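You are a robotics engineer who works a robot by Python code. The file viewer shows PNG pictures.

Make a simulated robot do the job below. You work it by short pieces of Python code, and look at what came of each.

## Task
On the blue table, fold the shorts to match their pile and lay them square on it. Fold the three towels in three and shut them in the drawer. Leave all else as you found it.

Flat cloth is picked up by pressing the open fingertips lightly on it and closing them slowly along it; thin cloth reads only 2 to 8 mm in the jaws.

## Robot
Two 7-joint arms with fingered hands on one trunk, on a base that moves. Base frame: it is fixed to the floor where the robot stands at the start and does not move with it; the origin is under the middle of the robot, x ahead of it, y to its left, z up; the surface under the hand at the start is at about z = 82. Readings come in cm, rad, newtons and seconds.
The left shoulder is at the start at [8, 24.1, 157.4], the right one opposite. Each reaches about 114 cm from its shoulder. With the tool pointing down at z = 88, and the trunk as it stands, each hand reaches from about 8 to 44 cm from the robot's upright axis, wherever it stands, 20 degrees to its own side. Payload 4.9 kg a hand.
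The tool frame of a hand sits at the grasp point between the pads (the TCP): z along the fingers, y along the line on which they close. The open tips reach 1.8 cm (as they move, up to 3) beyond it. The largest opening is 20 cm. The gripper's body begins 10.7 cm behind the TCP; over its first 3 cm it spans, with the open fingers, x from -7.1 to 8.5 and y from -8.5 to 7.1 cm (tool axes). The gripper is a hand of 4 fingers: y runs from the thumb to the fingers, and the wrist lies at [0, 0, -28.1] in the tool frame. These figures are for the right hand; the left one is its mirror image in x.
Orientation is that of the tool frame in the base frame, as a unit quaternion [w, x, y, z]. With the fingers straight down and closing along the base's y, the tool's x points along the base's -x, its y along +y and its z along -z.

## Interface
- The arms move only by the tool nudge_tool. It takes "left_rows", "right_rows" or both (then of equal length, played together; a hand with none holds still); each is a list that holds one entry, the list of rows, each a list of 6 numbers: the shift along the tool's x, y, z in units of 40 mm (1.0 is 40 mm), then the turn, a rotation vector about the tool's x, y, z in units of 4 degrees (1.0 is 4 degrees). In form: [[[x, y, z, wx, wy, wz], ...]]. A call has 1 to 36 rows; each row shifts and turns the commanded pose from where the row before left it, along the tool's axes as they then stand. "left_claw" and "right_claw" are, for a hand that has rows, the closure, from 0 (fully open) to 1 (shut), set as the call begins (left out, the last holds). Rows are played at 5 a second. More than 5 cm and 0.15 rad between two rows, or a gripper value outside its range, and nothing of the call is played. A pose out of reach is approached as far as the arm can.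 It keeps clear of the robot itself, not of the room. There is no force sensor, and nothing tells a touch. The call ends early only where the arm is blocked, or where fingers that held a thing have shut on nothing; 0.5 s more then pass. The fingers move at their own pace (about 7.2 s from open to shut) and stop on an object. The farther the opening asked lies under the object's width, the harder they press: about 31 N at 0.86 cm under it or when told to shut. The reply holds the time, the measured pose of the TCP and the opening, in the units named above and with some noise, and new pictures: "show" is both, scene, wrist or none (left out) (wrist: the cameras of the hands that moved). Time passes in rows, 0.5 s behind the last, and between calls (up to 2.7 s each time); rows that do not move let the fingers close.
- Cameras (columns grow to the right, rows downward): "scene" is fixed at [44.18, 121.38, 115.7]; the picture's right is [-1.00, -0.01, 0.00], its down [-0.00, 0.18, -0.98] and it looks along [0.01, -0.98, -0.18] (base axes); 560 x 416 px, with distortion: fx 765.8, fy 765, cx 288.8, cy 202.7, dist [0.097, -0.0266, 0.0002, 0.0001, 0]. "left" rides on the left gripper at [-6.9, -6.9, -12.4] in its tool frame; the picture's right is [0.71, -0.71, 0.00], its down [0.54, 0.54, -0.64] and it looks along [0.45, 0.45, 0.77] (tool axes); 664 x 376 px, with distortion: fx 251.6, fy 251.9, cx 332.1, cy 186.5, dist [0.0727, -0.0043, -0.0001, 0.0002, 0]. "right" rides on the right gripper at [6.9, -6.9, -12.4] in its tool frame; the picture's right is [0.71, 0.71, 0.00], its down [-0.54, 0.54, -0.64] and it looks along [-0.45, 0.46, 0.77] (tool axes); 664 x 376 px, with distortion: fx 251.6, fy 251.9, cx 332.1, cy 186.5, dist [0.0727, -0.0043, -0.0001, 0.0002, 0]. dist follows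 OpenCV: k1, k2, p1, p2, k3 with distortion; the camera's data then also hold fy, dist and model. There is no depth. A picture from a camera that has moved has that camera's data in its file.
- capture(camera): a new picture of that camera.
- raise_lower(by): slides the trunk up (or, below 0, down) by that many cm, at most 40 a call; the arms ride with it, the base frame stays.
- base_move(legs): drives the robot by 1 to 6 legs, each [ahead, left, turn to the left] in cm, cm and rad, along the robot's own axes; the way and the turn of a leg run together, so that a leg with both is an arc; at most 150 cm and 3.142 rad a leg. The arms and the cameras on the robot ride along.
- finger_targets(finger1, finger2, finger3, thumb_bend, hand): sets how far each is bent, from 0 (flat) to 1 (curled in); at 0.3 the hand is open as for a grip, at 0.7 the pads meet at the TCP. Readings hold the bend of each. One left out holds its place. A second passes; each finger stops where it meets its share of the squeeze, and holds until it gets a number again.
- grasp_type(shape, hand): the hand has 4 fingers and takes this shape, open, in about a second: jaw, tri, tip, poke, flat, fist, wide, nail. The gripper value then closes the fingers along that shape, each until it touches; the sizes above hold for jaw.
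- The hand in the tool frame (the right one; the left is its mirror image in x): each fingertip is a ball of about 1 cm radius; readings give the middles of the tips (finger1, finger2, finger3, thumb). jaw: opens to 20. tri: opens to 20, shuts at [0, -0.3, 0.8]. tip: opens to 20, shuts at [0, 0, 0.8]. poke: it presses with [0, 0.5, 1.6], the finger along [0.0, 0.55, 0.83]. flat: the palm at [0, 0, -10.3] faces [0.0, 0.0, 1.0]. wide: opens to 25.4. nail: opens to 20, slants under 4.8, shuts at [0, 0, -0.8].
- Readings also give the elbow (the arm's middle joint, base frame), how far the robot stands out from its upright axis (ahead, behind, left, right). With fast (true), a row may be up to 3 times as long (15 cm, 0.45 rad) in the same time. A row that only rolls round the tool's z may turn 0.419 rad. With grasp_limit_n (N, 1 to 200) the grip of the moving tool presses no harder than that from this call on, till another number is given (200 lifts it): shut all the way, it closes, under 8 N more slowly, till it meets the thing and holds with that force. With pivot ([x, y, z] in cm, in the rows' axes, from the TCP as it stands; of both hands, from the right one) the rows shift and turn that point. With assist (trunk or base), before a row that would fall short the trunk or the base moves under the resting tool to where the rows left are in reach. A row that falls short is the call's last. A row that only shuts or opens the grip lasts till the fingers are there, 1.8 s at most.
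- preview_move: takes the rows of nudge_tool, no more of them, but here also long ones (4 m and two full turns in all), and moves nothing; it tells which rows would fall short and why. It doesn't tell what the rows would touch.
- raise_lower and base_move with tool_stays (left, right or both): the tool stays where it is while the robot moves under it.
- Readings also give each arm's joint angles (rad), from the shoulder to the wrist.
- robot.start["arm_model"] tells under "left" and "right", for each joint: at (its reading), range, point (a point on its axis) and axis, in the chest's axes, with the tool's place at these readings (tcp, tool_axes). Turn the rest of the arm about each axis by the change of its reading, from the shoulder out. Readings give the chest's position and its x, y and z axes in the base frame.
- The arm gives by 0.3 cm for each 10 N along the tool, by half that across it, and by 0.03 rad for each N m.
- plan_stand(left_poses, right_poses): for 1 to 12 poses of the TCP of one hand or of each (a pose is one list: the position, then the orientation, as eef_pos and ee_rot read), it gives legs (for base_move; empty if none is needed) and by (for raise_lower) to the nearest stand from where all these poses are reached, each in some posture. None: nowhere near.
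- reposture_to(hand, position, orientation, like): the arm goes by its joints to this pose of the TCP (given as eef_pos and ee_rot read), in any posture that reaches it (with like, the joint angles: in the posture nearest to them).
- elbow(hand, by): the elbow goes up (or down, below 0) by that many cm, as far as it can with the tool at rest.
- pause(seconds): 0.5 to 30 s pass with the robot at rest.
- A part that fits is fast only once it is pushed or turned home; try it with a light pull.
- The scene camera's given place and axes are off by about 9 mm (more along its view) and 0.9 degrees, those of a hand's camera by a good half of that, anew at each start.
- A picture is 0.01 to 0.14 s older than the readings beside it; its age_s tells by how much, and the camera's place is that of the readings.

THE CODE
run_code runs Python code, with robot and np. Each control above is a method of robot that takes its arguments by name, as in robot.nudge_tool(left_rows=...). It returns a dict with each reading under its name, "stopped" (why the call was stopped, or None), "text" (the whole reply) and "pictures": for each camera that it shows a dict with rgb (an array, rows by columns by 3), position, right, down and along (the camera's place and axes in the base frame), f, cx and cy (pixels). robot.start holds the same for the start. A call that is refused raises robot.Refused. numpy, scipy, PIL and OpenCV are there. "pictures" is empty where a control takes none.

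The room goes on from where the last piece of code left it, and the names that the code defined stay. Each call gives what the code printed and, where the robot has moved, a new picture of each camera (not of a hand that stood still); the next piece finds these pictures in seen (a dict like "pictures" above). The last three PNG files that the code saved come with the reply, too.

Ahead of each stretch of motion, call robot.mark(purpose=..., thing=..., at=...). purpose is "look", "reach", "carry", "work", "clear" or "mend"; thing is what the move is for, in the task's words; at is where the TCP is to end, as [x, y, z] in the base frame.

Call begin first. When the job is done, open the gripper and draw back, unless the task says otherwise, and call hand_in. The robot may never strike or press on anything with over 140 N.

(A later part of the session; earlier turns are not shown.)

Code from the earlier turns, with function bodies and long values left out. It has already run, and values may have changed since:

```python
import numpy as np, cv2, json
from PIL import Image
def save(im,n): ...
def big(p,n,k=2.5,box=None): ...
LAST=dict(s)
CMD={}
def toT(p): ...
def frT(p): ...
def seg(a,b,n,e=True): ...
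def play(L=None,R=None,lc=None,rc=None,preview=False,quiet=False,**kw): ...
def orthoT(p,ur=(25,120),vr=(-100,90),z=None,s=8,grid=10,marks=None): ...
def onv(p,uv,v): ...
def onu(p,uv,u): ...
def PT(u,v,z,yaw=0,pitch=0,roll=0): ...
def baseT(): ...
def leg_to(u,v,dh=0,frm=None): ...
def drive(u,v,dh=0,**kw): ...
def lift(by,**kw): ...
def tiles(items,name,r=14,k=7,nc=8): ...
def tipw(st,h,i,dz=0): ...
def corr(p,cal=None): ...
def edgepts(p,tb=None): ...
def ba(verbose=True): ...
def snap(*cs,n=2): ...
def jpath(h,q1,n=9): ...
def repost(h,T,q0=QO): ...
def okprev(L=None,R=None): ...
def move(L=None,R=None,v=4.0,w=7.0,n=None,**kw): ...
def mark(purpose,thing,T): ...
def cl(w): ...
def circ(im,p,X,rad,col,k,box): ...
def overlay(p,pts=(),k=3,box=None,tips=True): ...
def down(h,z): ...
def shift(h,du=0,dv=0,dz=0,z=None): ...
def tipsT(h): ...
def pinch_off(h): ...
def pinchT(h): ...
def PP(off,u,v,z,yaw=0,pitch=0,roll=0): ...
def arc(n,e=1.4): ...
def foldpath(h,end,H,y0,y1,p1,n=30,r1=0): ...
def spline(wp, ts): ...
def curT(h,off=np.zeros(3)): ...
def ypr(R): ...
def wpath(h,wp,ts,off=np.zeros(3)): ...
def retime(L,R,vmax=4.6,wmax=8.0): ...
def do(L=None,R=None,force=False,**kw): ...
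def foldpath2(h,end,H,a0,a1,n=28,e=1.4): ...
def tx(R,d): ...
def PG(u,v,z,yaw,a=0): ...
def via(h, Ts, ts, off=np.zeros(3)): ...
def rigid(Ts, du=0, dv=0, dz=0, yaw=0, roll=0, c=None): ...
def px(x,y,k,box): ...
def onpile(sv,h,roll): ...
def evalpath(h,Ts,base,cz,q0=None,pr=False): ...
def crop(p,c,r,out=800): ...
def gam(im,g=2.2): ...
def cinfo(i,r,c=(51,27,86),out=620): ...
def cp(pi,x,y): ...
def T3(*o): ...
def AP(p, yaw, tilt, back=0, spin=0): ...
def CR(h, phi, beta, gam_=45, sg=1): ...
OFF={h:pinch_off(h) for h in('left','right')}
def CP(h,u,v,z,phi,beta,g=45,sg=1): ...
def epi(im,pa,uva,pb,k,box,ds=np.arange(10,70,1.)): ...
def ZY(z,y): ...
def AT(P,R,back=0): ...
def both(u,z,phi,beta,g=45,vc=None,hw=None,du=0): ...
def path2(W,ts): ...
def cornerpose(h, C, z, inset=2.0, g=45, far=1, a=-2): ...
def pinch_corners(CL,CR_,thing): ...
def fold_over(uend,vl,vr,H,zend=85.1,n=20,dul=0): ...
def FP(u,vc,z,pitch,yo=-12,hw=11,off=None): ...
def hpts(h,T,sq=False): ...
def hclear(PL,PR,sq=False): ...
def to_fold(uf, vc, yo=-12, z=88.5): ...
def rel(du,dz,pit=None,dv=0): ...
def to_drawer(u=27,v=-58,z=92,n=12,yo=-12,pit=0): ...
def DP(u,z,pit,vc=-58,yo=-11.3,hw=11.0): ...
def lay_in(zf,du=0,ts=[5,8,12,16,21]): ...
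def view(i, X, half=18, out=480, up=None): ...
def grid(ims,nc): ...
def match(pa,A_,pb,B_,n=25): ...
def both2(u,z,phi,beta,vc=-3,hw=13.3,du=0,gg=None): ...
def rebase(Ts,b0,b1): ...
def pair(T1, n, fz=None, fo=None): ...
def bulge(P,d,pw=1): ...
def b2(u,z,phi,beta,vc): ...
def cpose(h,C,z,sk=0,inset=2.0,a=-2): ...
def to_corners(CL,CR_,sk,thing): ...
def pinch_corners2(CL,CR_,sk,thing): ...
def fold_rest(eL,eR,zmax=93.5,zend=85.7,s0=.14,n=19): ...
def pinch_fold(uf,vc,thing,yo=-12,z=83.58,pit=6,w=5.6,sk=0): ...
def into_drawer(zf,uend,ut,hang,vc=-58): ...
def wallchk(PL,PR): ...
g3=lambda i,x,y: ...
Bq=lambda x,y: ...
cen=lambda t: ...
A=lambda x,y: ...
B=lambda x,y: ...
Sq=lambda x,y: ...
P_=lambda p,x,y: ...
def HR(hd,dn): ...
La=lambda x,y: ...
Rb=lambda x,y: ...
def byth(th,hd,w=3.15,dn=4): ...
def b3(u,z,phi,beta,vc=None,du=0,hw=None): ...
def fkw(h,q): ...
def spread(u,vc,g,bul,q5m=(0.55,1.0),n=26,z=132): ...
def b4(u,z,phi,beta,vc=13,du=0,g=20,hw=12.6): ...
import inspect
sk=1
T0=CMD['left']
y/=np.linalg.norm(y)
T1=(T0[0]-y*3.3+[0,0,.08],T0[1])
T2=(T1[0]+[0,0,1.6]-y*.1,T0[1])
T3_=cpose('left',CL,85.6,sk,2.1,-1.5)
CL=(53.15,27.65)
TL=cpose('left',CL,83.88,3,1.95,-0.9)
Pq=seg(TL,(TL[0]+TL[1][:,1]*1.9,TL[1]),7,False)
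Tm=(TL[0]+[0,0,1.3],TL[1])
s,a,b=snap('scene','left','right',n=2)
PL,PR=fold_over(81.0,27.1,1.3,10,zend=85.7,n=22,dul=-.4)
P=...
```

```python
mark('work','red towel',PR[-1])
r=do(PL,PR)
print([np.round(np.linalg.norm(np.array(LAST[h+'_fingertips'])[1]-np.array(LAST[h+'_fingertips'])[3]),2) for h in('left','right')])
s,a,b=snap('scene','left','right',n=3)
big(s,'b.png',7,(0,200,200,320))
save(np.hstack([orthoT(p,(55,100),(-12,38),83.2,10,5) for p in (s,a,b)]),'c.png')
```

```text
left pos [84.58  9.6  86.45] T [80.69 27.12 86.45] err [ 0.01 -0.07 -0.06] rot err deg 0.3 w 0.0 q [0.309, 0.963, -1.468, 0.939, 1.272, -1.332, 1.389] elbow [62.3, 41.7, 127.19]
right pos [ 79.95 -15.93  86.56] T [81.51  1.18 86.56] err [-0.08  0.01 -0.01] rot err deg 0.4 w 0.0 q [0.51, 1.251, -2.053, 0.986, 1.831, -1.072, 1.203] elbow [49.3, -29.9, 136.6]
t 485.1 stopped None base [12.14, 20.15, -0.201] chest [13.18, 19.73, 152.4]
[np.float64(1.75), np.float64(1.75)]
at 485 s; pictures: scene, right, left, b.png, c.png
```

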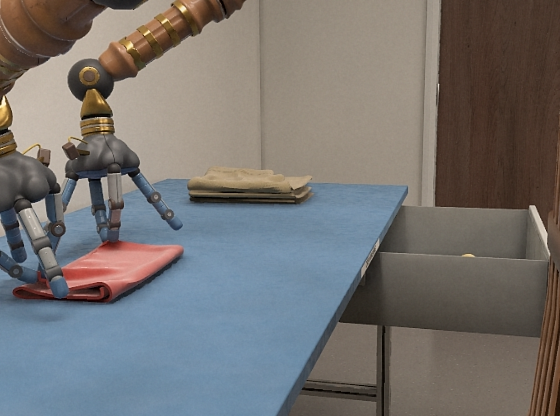

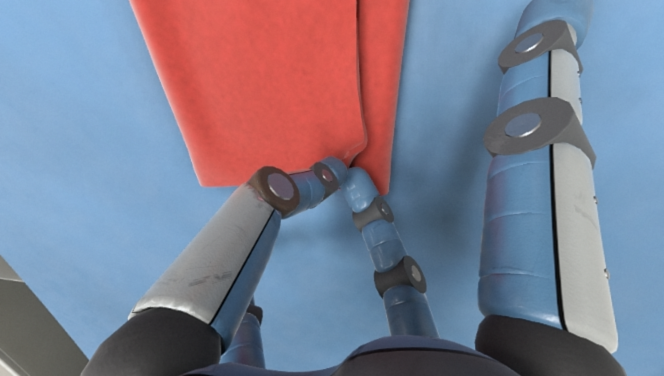

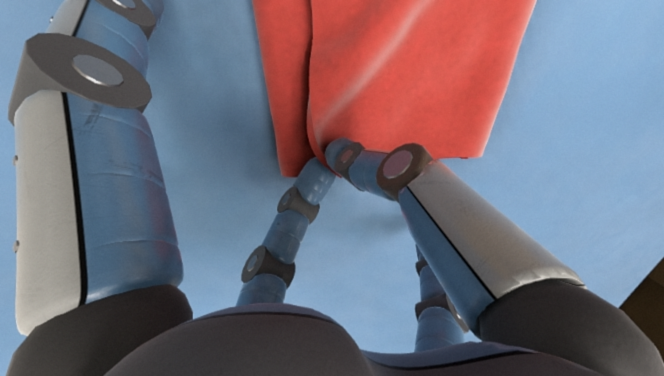

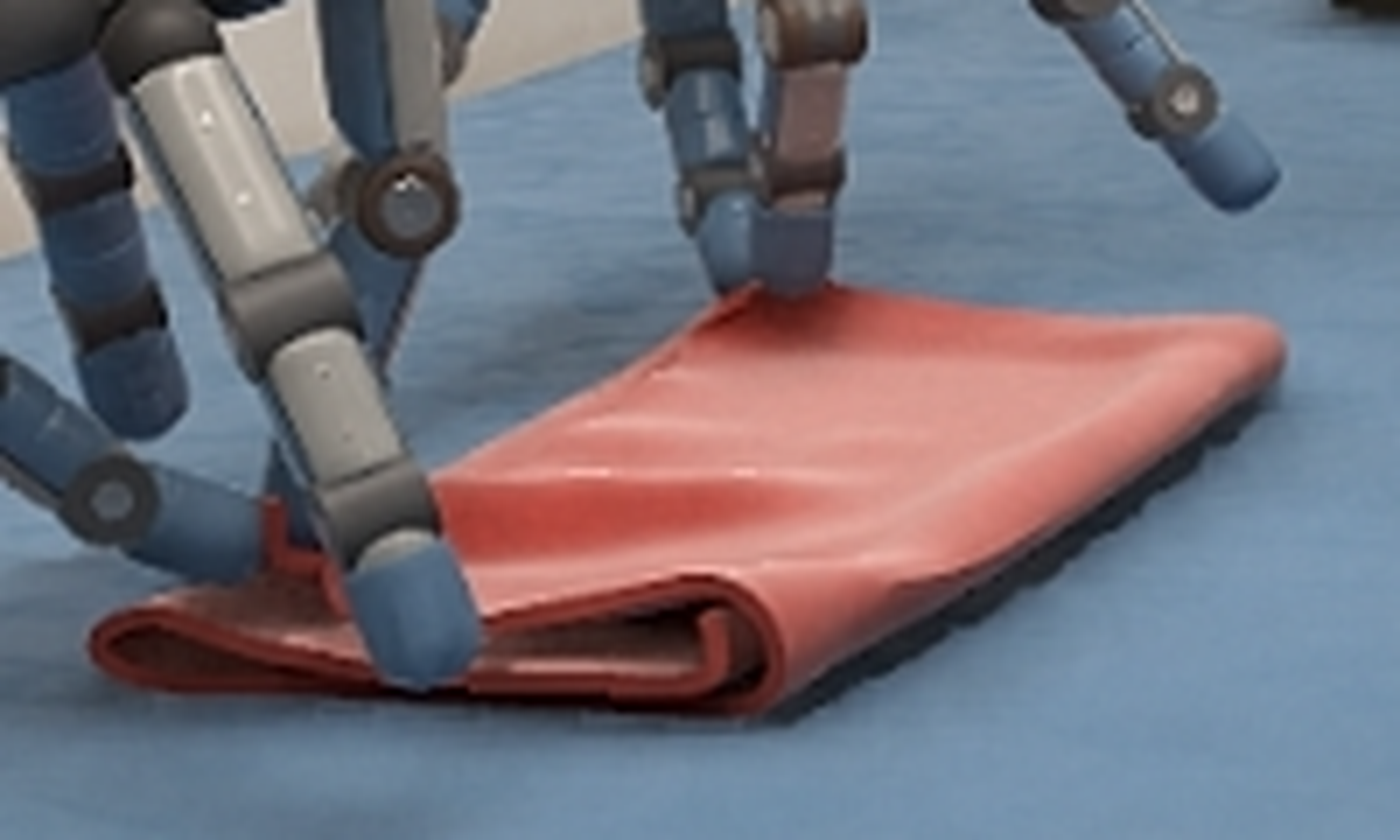

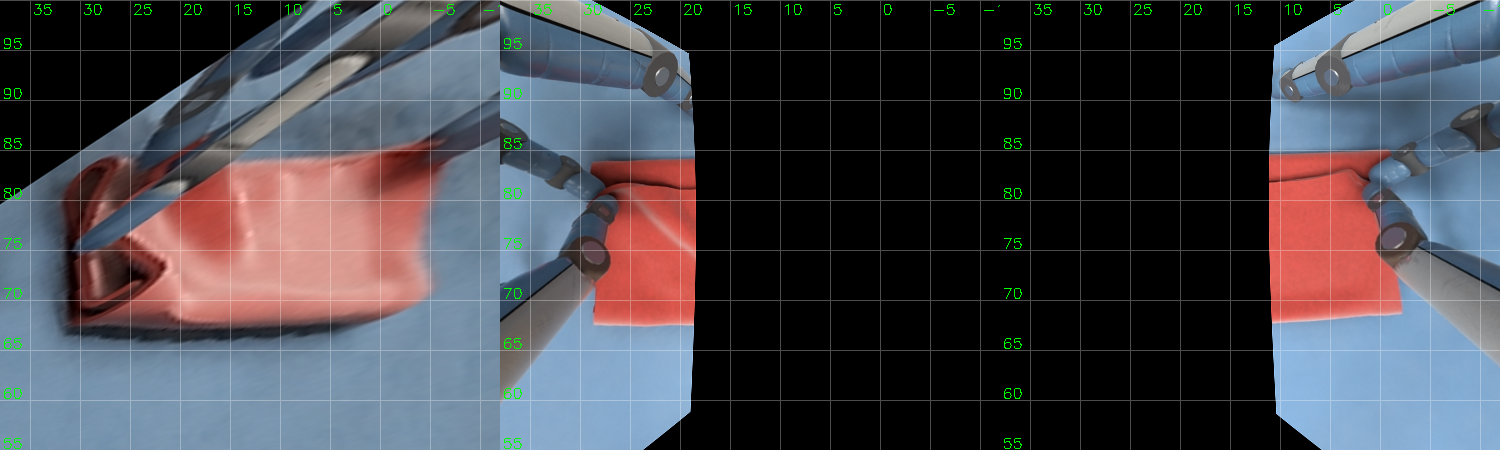

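```python
PL,PR=to_fold(68.1,13.7,-10)
print(hclear(PL,PR))
for h,P in(('left',PL),('right',PR)):
    print(h,[round(float((hpts(h,T,False)[0][:,2]-hpts(h,T,False)[1]).min()),1) for T in P], evalpath(h,P,baseT(),152.4))
if hclear(PL,PR).min()>0.8:
    mark('reach','red towel',PR[-1])
    r=do(PL,PR,lc=cl(4.6),rc=cl(4.6))
    s,a,b=snap('scene','left','right',n=3)
    big(s,'b.png',7,(0,200,200,320))
    save(np.hstack([orthoT(p,(55,100),(-12,38),83.2,10,5) for p in (s,a,b)]),'c.png')
```

```text
[3.4 3.3 3.3 3.3 3.4 3.4 3.9 4.7 5.4 4.7 4.3 4.3 4.7 5.5 6.3 7.3 6.4 5.4 4.4 3.4 2.3 1.2]
left [83.6, 83.8, 84.0, 84.2, 84.5, 84.9, 85.7, 86.9, 87.6, 87.8, 88.0, 88.1, 88.3, 88.4, 88.6, 88.7, 88.6, 88.4, 88.1, 87.7, 87.3, 86.9] (np.float64(0.65), np.float64(0.0))
right [83.7, 83.8, 84.0, 84.3, 84.6, 84.9, 85.8, 87.0, 87.6, 87.8, 88.0, 88.1, 88.3, 88.4, 88.6, 88.7, 88.6, 88.4, 88.1, 87.7, 87.3, 86.9] (np.float64(0.64), np.float64(0.0))
left pos [73.59  9.47 89.28] T [69.97 24.69 89.28] err [-0.06 -0.   -0.02] rot err deg 0.5 w 4.55 q [0.499, 1.031, -1.841, 1.606, 0.922, -1.335, 1.087] elbow [62.4, 49.1, 128.4]
right pos [ 68.95 -12.05  89.39] T [69.94  2.67 89.39] err [-0.09 -0.01  0.09] rot err deg 0.3 w 4.81 q [0.668, 1.428, -2.262, 1.74, 1.152, -0.906, 1.47] elbow [45.9, -36.8, 143.4]
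t 490.6 stopped None base [12.15, 20.15, -0.201] chest [13.06, 19.75, 152.34]
at 491 s; pictures: scene, right, left, b.png, c.png
```

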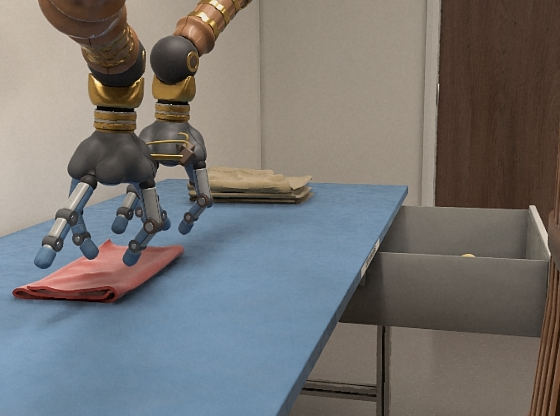

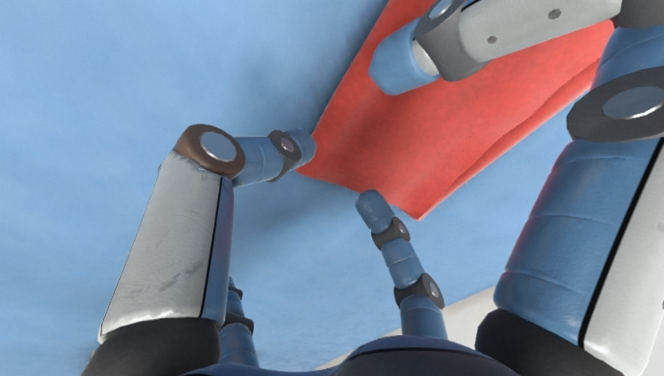

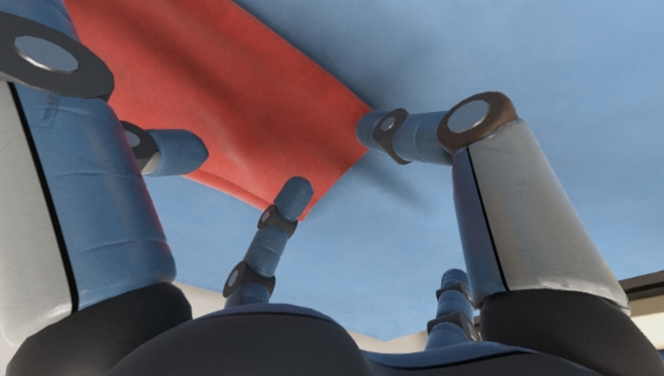

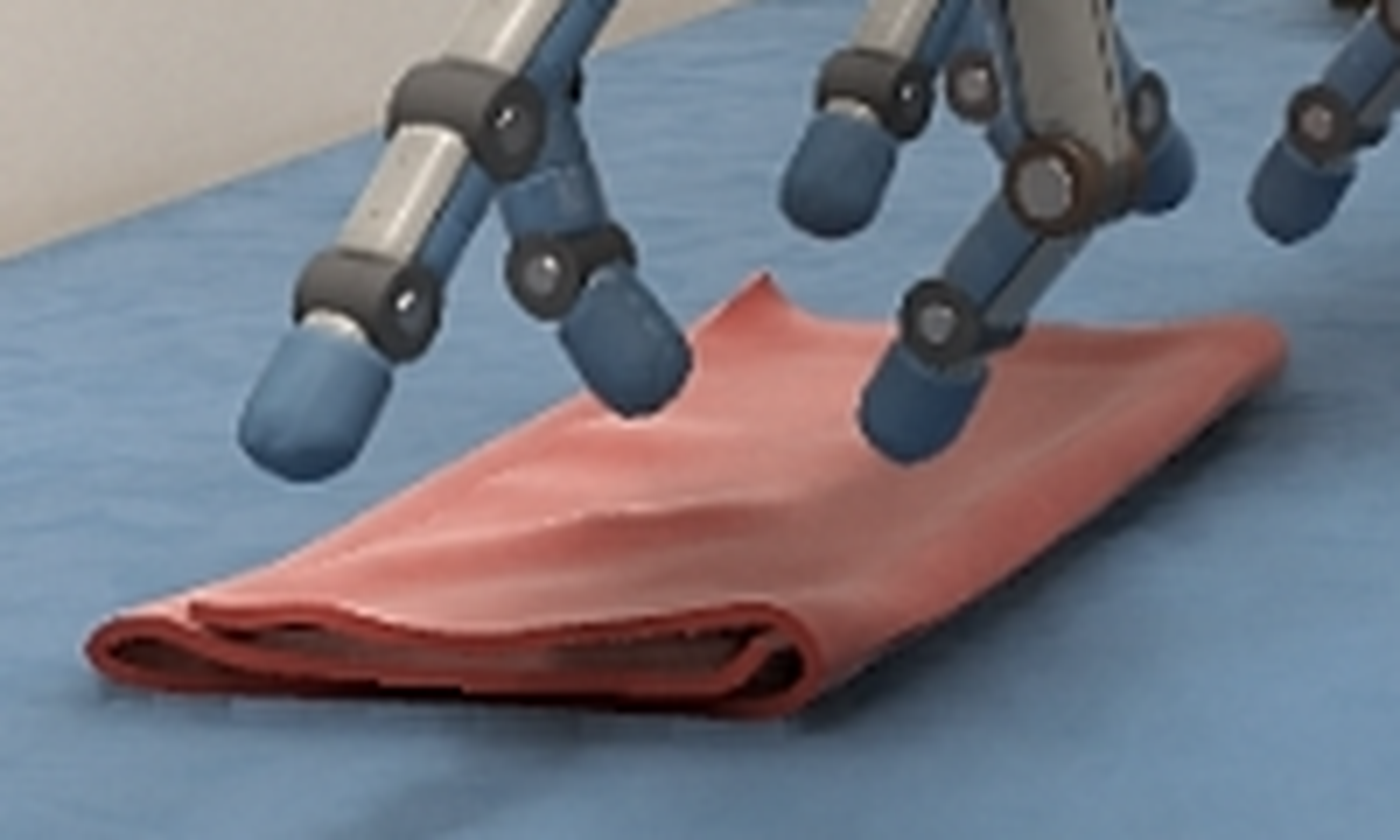

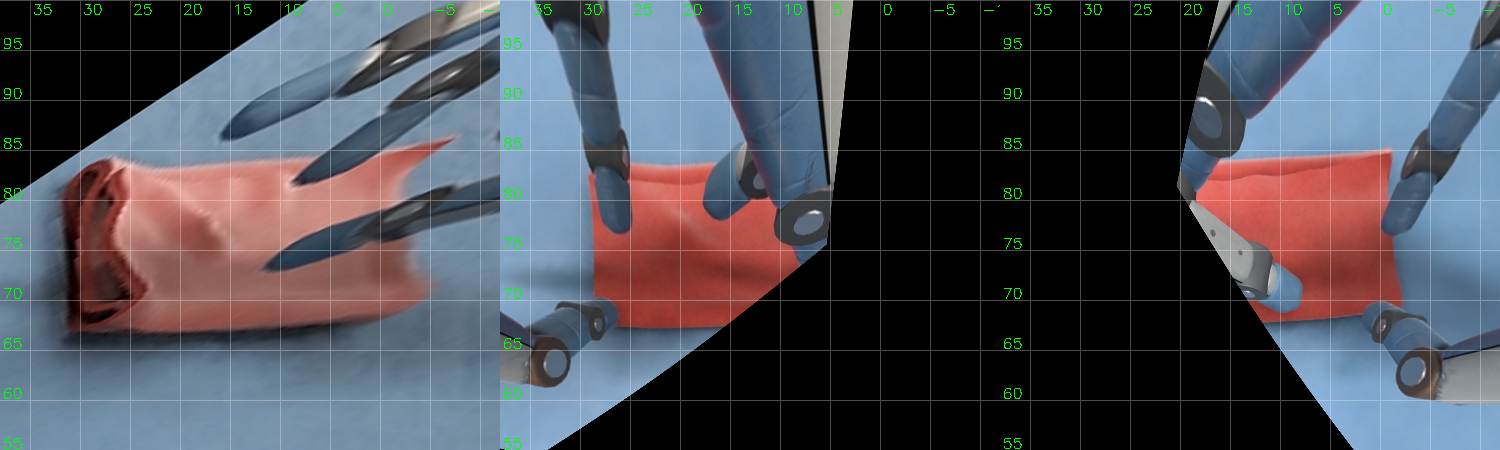

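```python
pinch_fold(67.85,13.6,'red towel',yo=-10,w=5.2,sk=-.55)
print([np.round(np.linalg.norm(np.array(LAST[h+'_fingertips'])[1]-np.array(LAST[h+'_fingertips'])[3]),2) for h in('left','right')])
s,a,b=snap('scene','left','right',n=2)
save(np.hstack([overlay(a,[],4,(230,70,450,240),False),overlay(b,[],4,(214,70,434,240),False)]),'a.png')
big(s,'b.png',7,(0,200,200,320))
print(curT('left',OFF['left']),curT('right',OFF['right']))
```

```text
[[72.89, 23.87, 83.99], [65.91, 25.23, 83.18]] [[74.13, 1.93, 84.11], [67.19, 3.23, 83.4]]
left pos [74.85  8.65 84.7 ] T [71.37 24.15 84.7 ] err [-0.06 -0.09  0.11] rot err deg 0.2 w 0.48 q [0.456, 0.986, -1.855, 1.482, 0.878, -1.248, 1.049] elbow [61.6, 47.2, 126.7]
right pos [ 71.29 -12.96  84.81] T [72.42  2.27 84.81] err [-0.09  0.05  0.22] rot err deg 0.3 w 0.07 q [0.665, 1.312, -2.234, 1.592, 1.107, -0.902, 1.381] elbow [45.2, -35.6, 138.5]
t 495.1 stopped None base [12.15, 20.15, -0.201] chest [13.01, 19.76, 152.38]
[[72.65, 23.93, 84.12], [70.47, 24.31, 83.76]] [[73.71, 1.99, 84.01], [71.62, 2.36, 83.93]]
[np.float64(2.24), np.float64(2.12)]
[71.60319163 24.21507186 83.82703289] [72.76134299  2.15048854 83.74767664]
at 495 s; pictures: scene, right, left, a.png, b.png
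```

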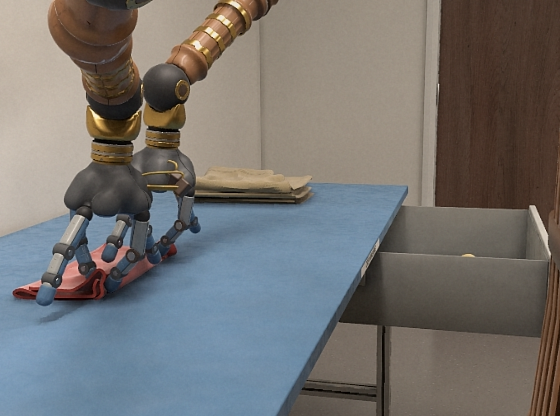

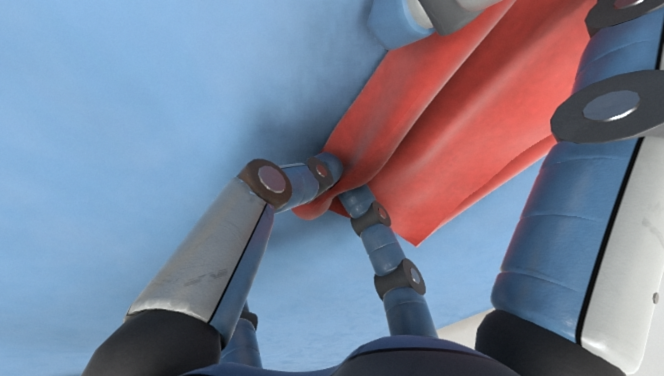

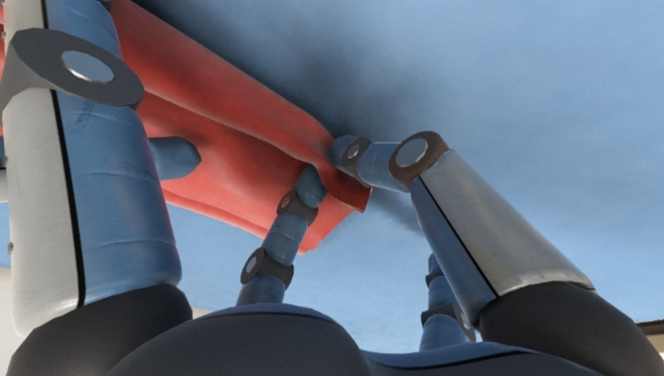

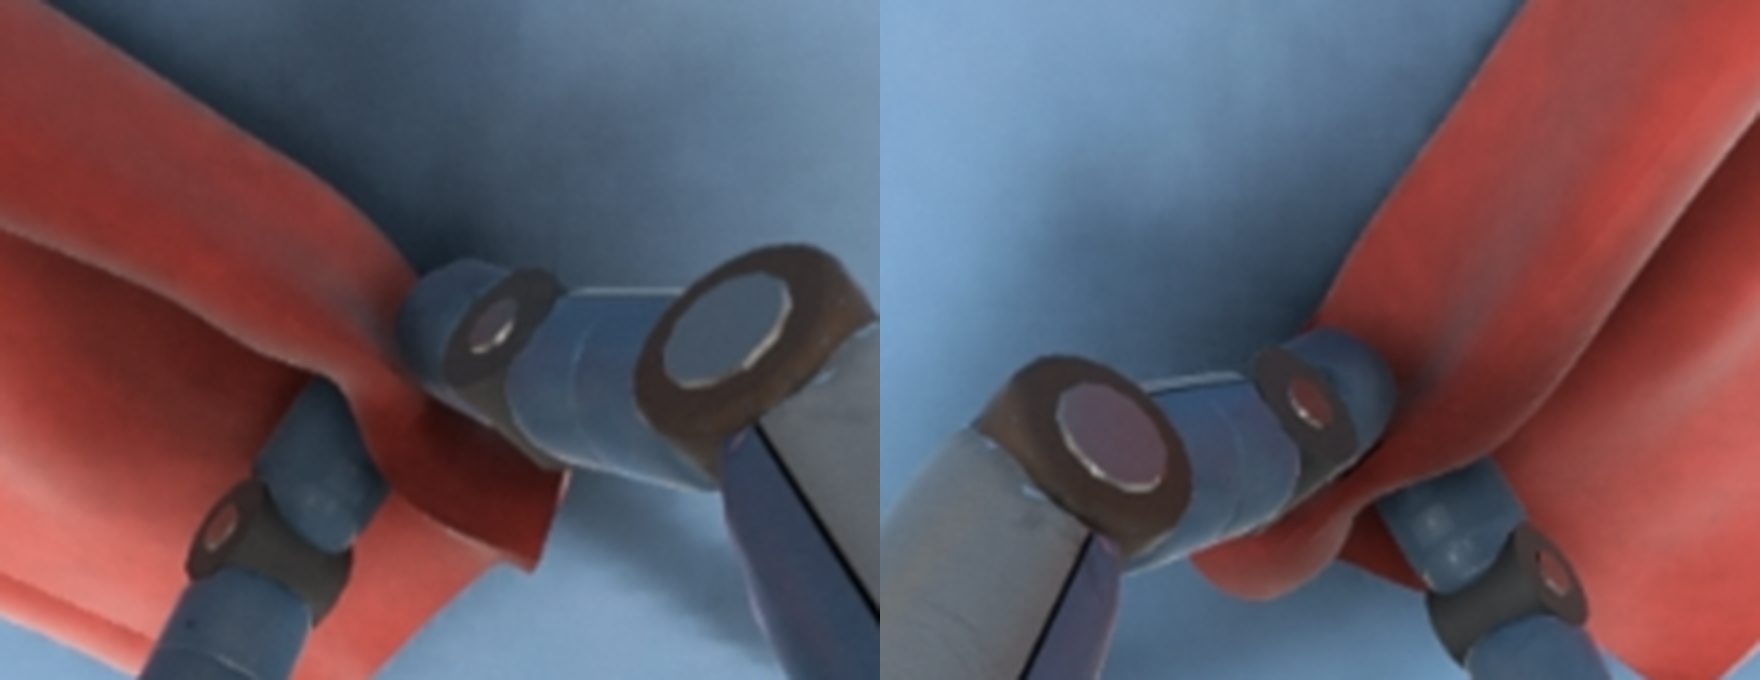

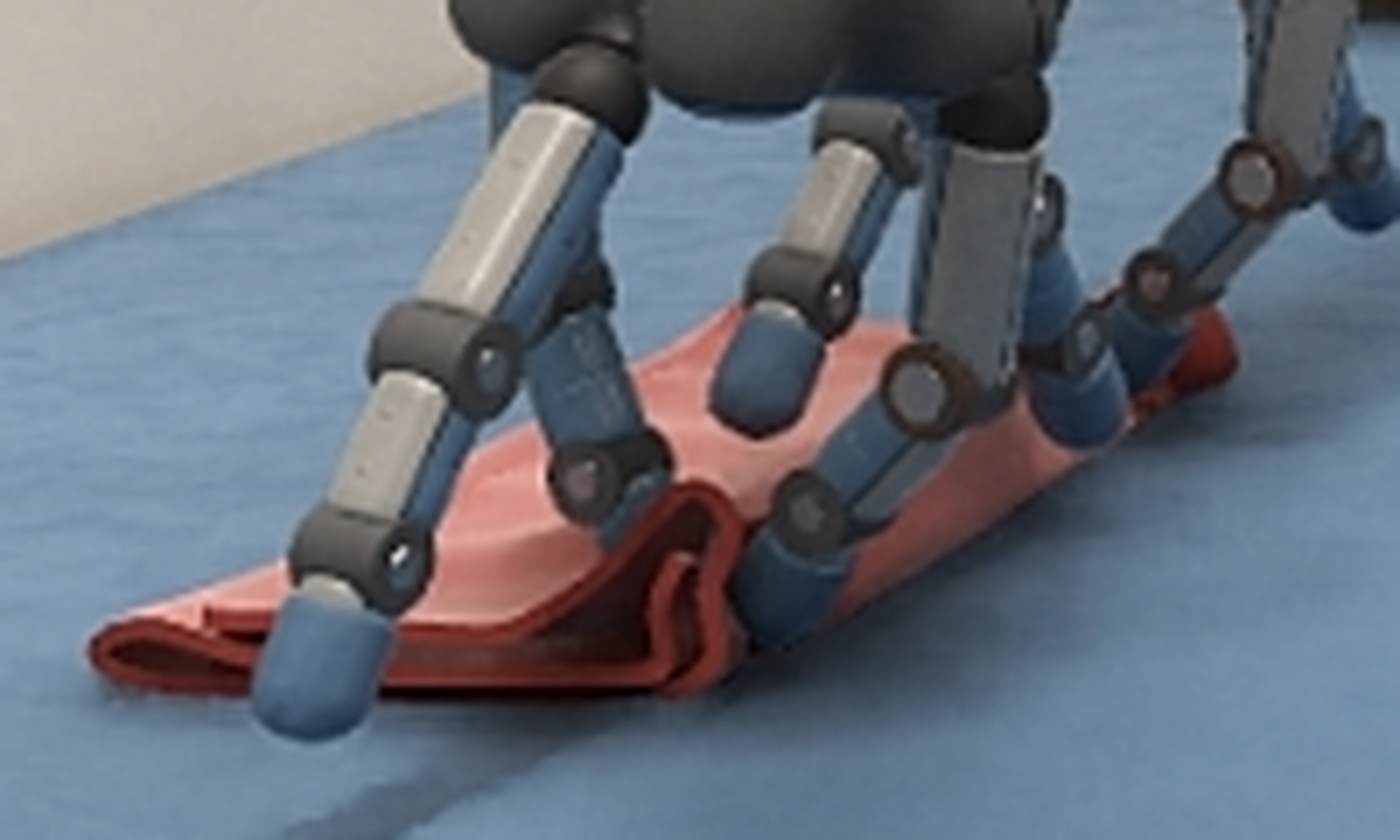

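```python
PL,PR=path2([rel(1.3,4,4),rel(2.5,10.5,0),rel(-3.5,18.5,0)],[6,11,17])
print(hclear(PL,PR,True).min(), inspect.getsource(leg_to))
mark('carry','red towel',PR[-1])
r=do(PL,PR)
print([np.round(np.linalg.norm(np.array(LAST[h+'_fingertips'])[1]-np.array(LAST[h+'_fingertips'])[3]),2) for h in('left','right')])
s=snap('scene',n=3)
big(s,'b.png',5,(0,90,260,320))
print(curT('left',OFF['left']),curT('right',OFF['right']))
```

```text
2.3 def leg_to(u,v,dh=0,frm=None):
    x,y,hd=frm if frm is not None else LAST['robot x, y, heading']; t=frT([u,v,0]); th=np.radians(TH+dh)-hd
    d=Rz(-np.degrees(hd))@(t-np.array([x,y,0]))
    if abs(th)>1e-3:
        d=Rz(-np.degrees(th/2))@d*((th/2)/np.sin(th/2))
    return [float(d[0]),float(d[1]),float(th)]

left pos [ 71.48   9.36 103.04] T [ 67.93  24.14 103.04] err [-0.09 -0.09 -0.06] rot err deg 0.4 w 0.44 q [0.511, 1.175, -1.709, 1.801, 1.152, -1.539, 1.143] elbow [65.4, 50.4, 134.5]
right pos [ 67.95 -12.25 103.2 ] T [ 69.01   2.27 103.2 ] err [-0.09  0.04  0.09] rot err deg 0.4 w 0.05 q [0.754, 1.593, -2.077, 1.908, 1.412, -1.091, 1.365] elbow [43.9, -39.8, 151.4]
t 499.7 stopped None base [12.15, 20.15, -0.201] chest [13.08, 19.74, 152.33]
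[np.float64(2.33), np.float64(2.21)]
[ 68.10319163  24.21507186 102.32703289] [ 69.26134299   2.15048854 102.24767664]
at 500 s; pictures: scene, right, left, b.png
```

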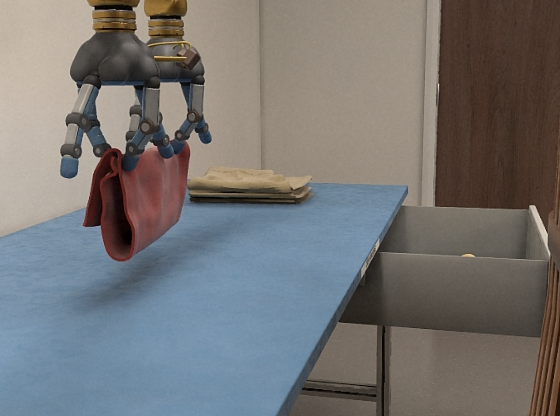

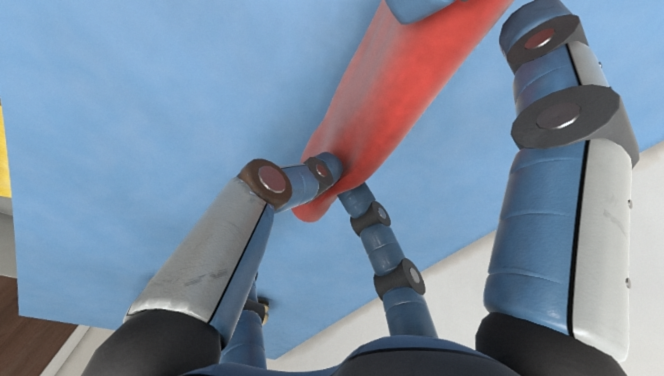

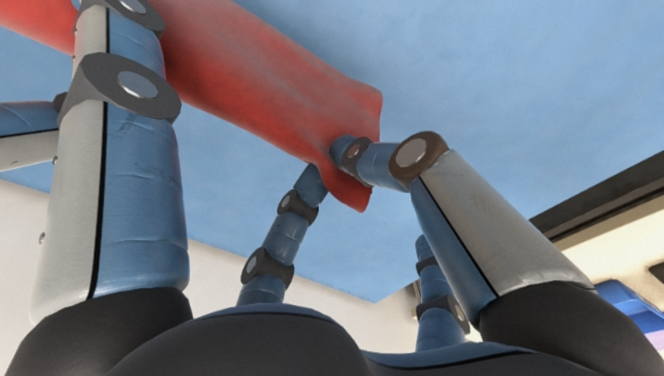

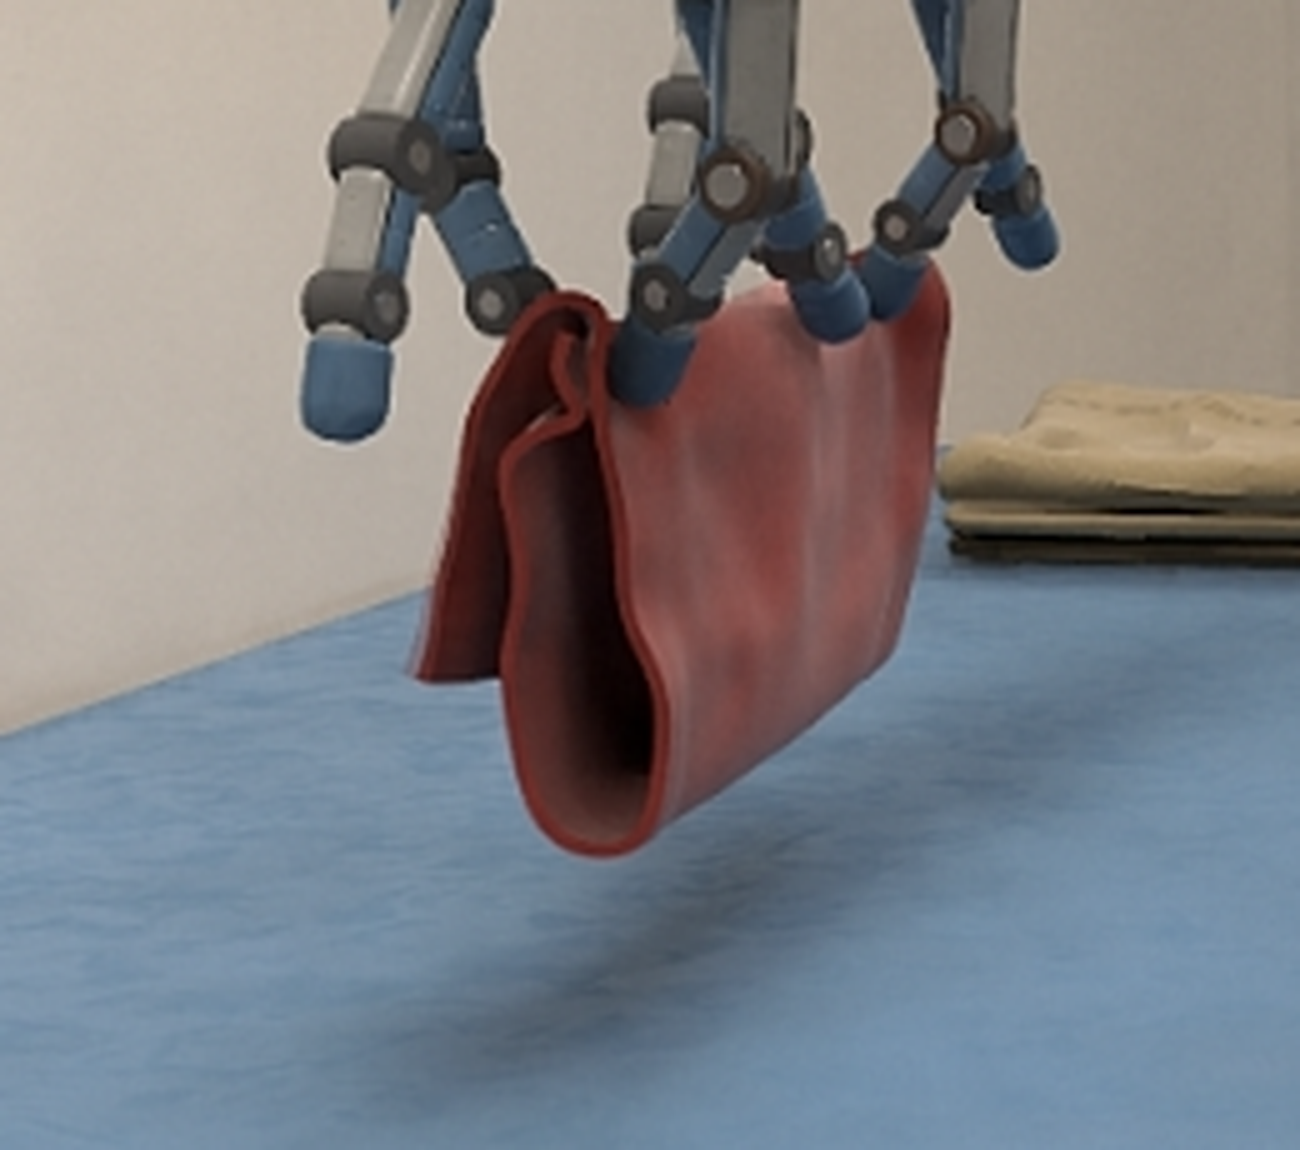

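```python
k=5;box=(0,90,260,320)
for n,xy in dict(bot=(600,857),top=(565,292),flap=(425,680),thumb=(645,370)).items():
    print(n,onv(s,[px(*xy,k,box)],28.2 if n!='thumb' else 24.4)[0].round(1))
robot.mark(purpose='carry',thing='red towel',at=[round(float(x),1) for x in frT([18.5,-68.5,103.2])])
r=drive(0,-8,-55)
print([np.round(np.linalg.norm(np.array(LAST[h+'_fingertips'])[1]-np.array(LAST[h+'_fingertips'])[3]),2) for h in('left','right')])
print(curT('left',OFF['left']),curT('right',OFF['right']))
s,a,b=snap('scene','left','right',n=3)
big(s,'a.png',2.2)
save(np.hstack([orthoT(p,(-5,45),(-92,-25),66.5,10,5) for p in (a,b)]),'c.png')
```

```text
bot [66.7 28.2 88.5]
top [ 67.   28.2 104.7]
flap [71.9 28.2 93.5]
thumb [ 66.5  24.4 102.1]
left pos [ 22.09 -62.83 103.06] T [ 34.77 -56.8  103.06] err [0. 0. 0.] rot err deg 0.0 w 0.41 q [0.513, 1.175, -1.71, 1.806, 1.145, -1.539, 1.147] elbow [53.1, -35.0, 134.5]
right pos [  2.14 -71.88 103.22] T [ 17.16 -69.83 103.22] err [0. 0. 0.] rot err deg 0.0 w 0.05 q [0.756, 1.595, -2.077, 1.909, 1.412, -1.091, 1.365] elbow [-34.1, -67.1, 151.4]
t 503.5 stopped None base [-1.75, -7.88, -1.188] chest [-1.62, -8.51, 152.33]
baseT [ -0.06  -8.07 -55.97]
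[np.float64(2.22), np.float64(2.06)]
[ 34.80882721 -56.9070389  102.28502025] [ 17.16465519 -70.0140356  102.3595002 ]
at 504 s; pictures: scene, right, left, a.png, c.png
```

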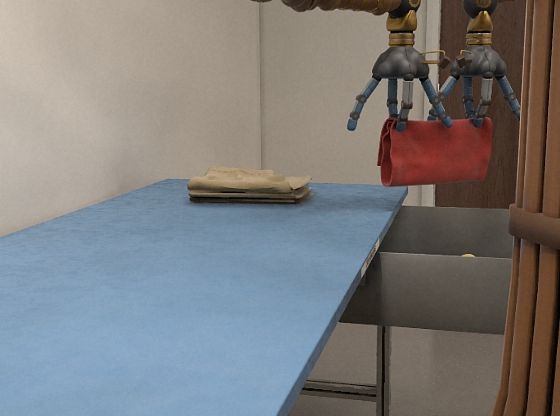

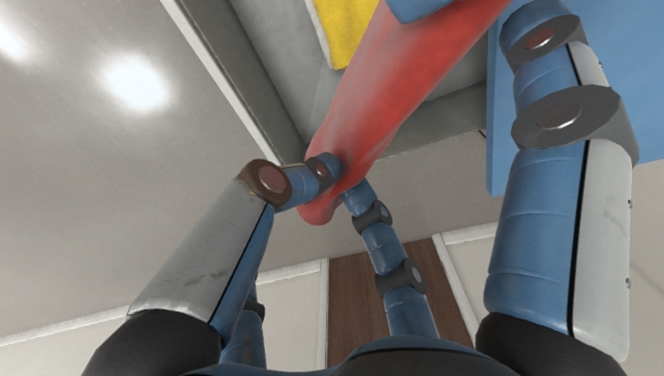

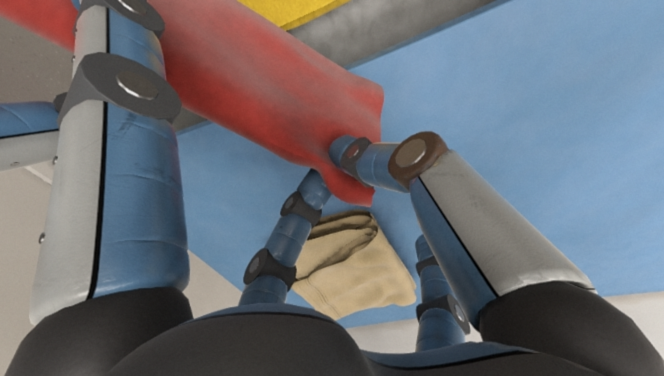

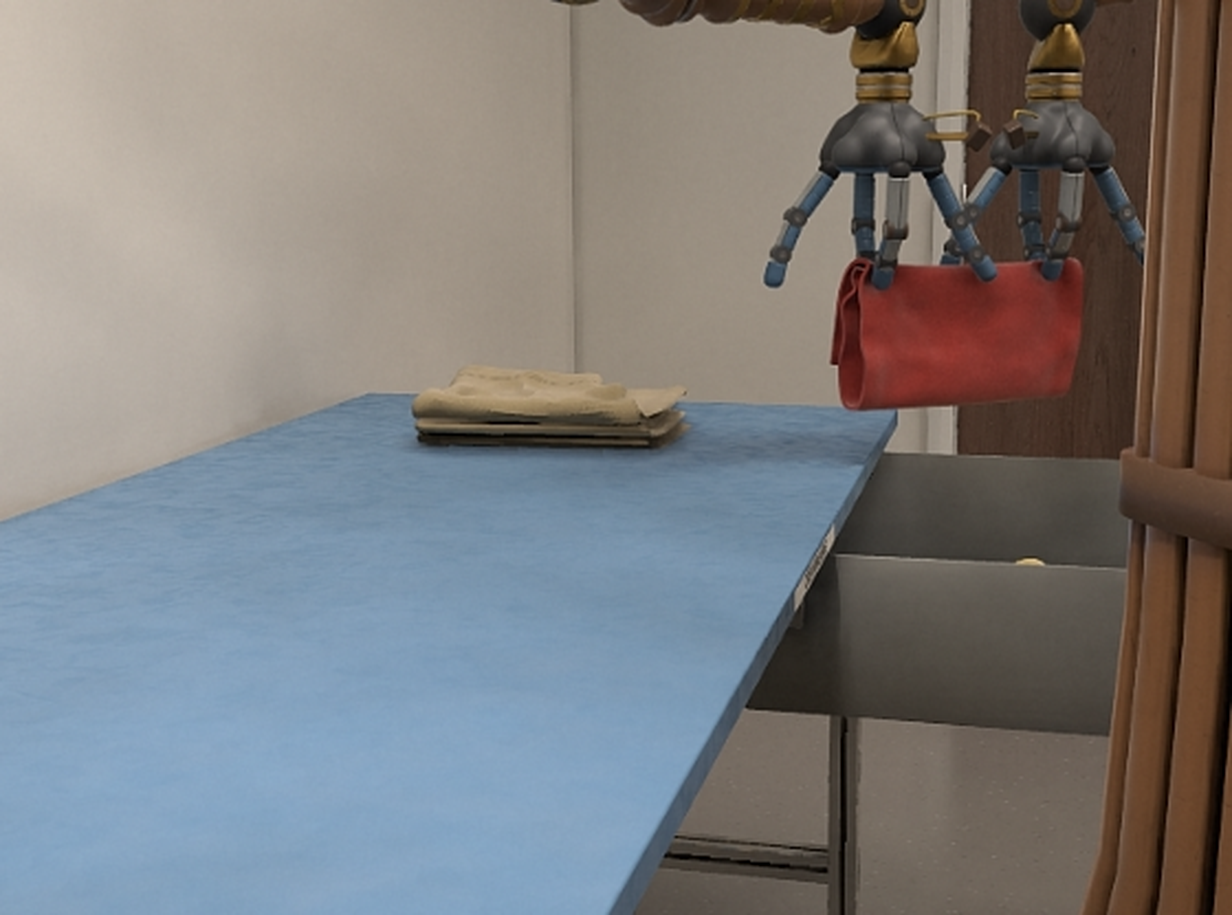

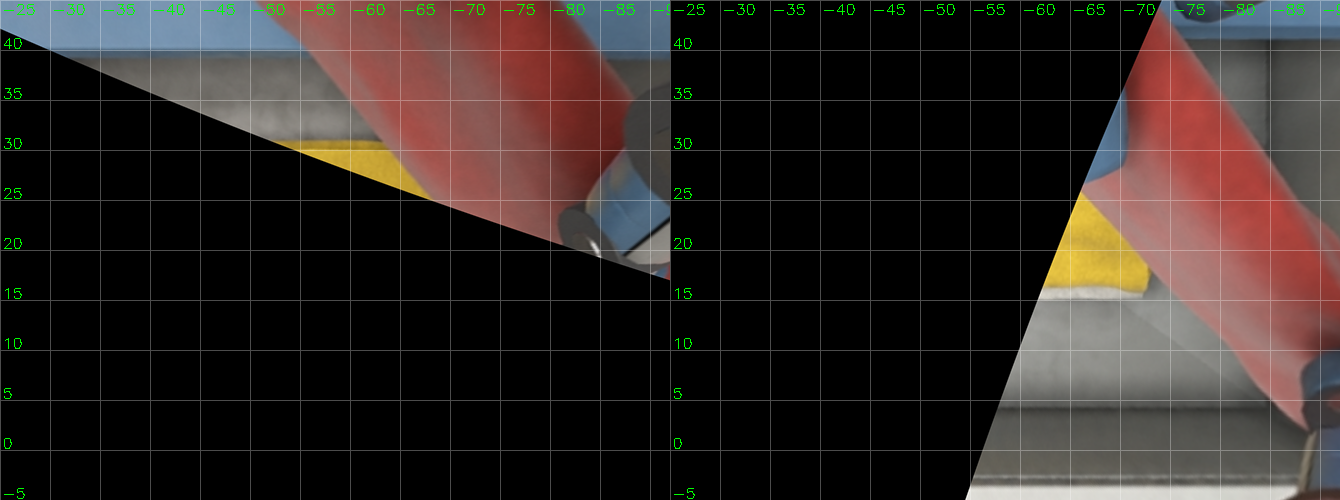

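```python
PL,PR=into_drawer(66.7,18.3,29.0,13.2,vc=-58.4)
wallchk(PL,PR); print(hclear(PL,PR,True).min(),len(PL))
for h,P in(('left',PL),('right',PR)):
    print(h,evalpath(h,P,baseT(),152.3))
    print([toT(T[0]+T[1]@OFF[h]).round(1).tolist() for T in P[::3]+[P[-1]]])
print(okprev(*retime(PL,PR)))
```

```text
left 3.7 33.2
right 6.1 33.2
1.7 34
left (np.float64(0.39), np.float64(0.0))
[[34.6, -56.4, 102.3], [33.4, -53.6, 101.6], [31.7, -51.1, 99.6], [29.8, -49.1, 96.0], [28.4, -47.8, 91.6], [28.5, -47.5, 88.1], [28.7, -47.4, 83.8], [28.7, -47.4, 79.6], [26.3, -47.4, 77.1], [23.3, -47.4, 73.2], [20.6, -47.4, 70.6], [18.3, -47.4, 69.1], [18.3, -47.4, 69.1]]
right (np.float64(0.61), np.float64(0.0))
[[17.4, -70.1, 102.3], [19.4, -70.6, 101.7], [21.8, -70.8, 99.7], [24.4, -70.4, 96.0], [26.8, -69.8, 91.7], [28.1, -69.5, 88.1], [28.8, -69.4, 83.8], [28.7, -69.4, 79.6], [26.3, -69.4, 77.1], [23.3, -69.4, 73.2], [20.6, -69.4, 70.6], [18.3, -69.4, 69.1], [18.3, -69.4, 69.1]]
True
at 504 s; pictures: scene
```

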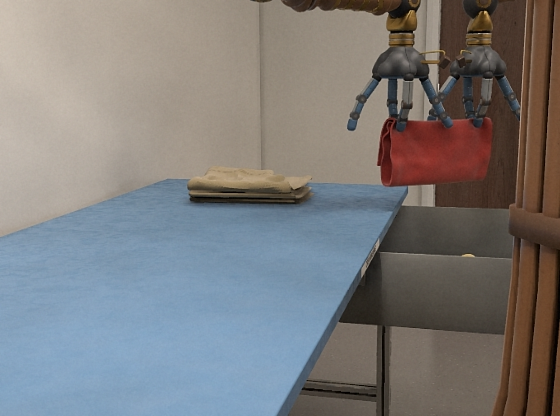

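```python
mark('carry','red towel',PR[-1])
r=do(PL,PR)
print([np.round(np.linalg.norm(np.array(LAST[h+'_fingertips'])[1]-np.array(LAST[h+'_fingertips'])[3]),2) for h in('left','right')])
s,a,b=snap('scene','left','right',n=3)
save(gam(np.hstack([np.array(Image.fromarray(p['rgb']).resize((996,564))) for p in(a,b)]),.8),'b.png')
save(np.hstack([orthoT(p,(5,45),(-80,-35),68,12,5) for p in (a,b)]),'c.png')
QL,QR=path2([rel(-1.6,1.1,16),rel(-1.8,3.8,14),rel(0,13,8),rel(2,21,0)],[7,10,14,18]); wallchk(QL,QR)
```

```text
left pos [  7.53 -50.14  69.77] T [ 17.87 -47.45  69.77] err [-0.08 -0.06 -0.02] rot err deg 0.2 w 0.39 q [0.061, 0.616, -1.824, 1.262, 0.445, -1.461, 2.361] elbow [30.7, -30.4, 115.3]
right pos [  2.95 -71.61  69.83] T [ 17.9  -69.4   69.83] err [ 0.01 -0.1  -0.03] rot err deg 0.1 w 0.02 q [0.846, 0.97, -2.253, 1.307, 1.052, -0.515, 0.075] elbow [-34.1, -57.2, 125.0]
t 511.8 stopped None base [-1.74, -7.87, -1.188] chest [-1.74, -8.35, 152.4]
[np.float64(2.34), np.float64(2.09)]
left 2.9 23.1
right 5.4 23.0
at 512 s; pictures: scene, right, left, b.png, c.png
```

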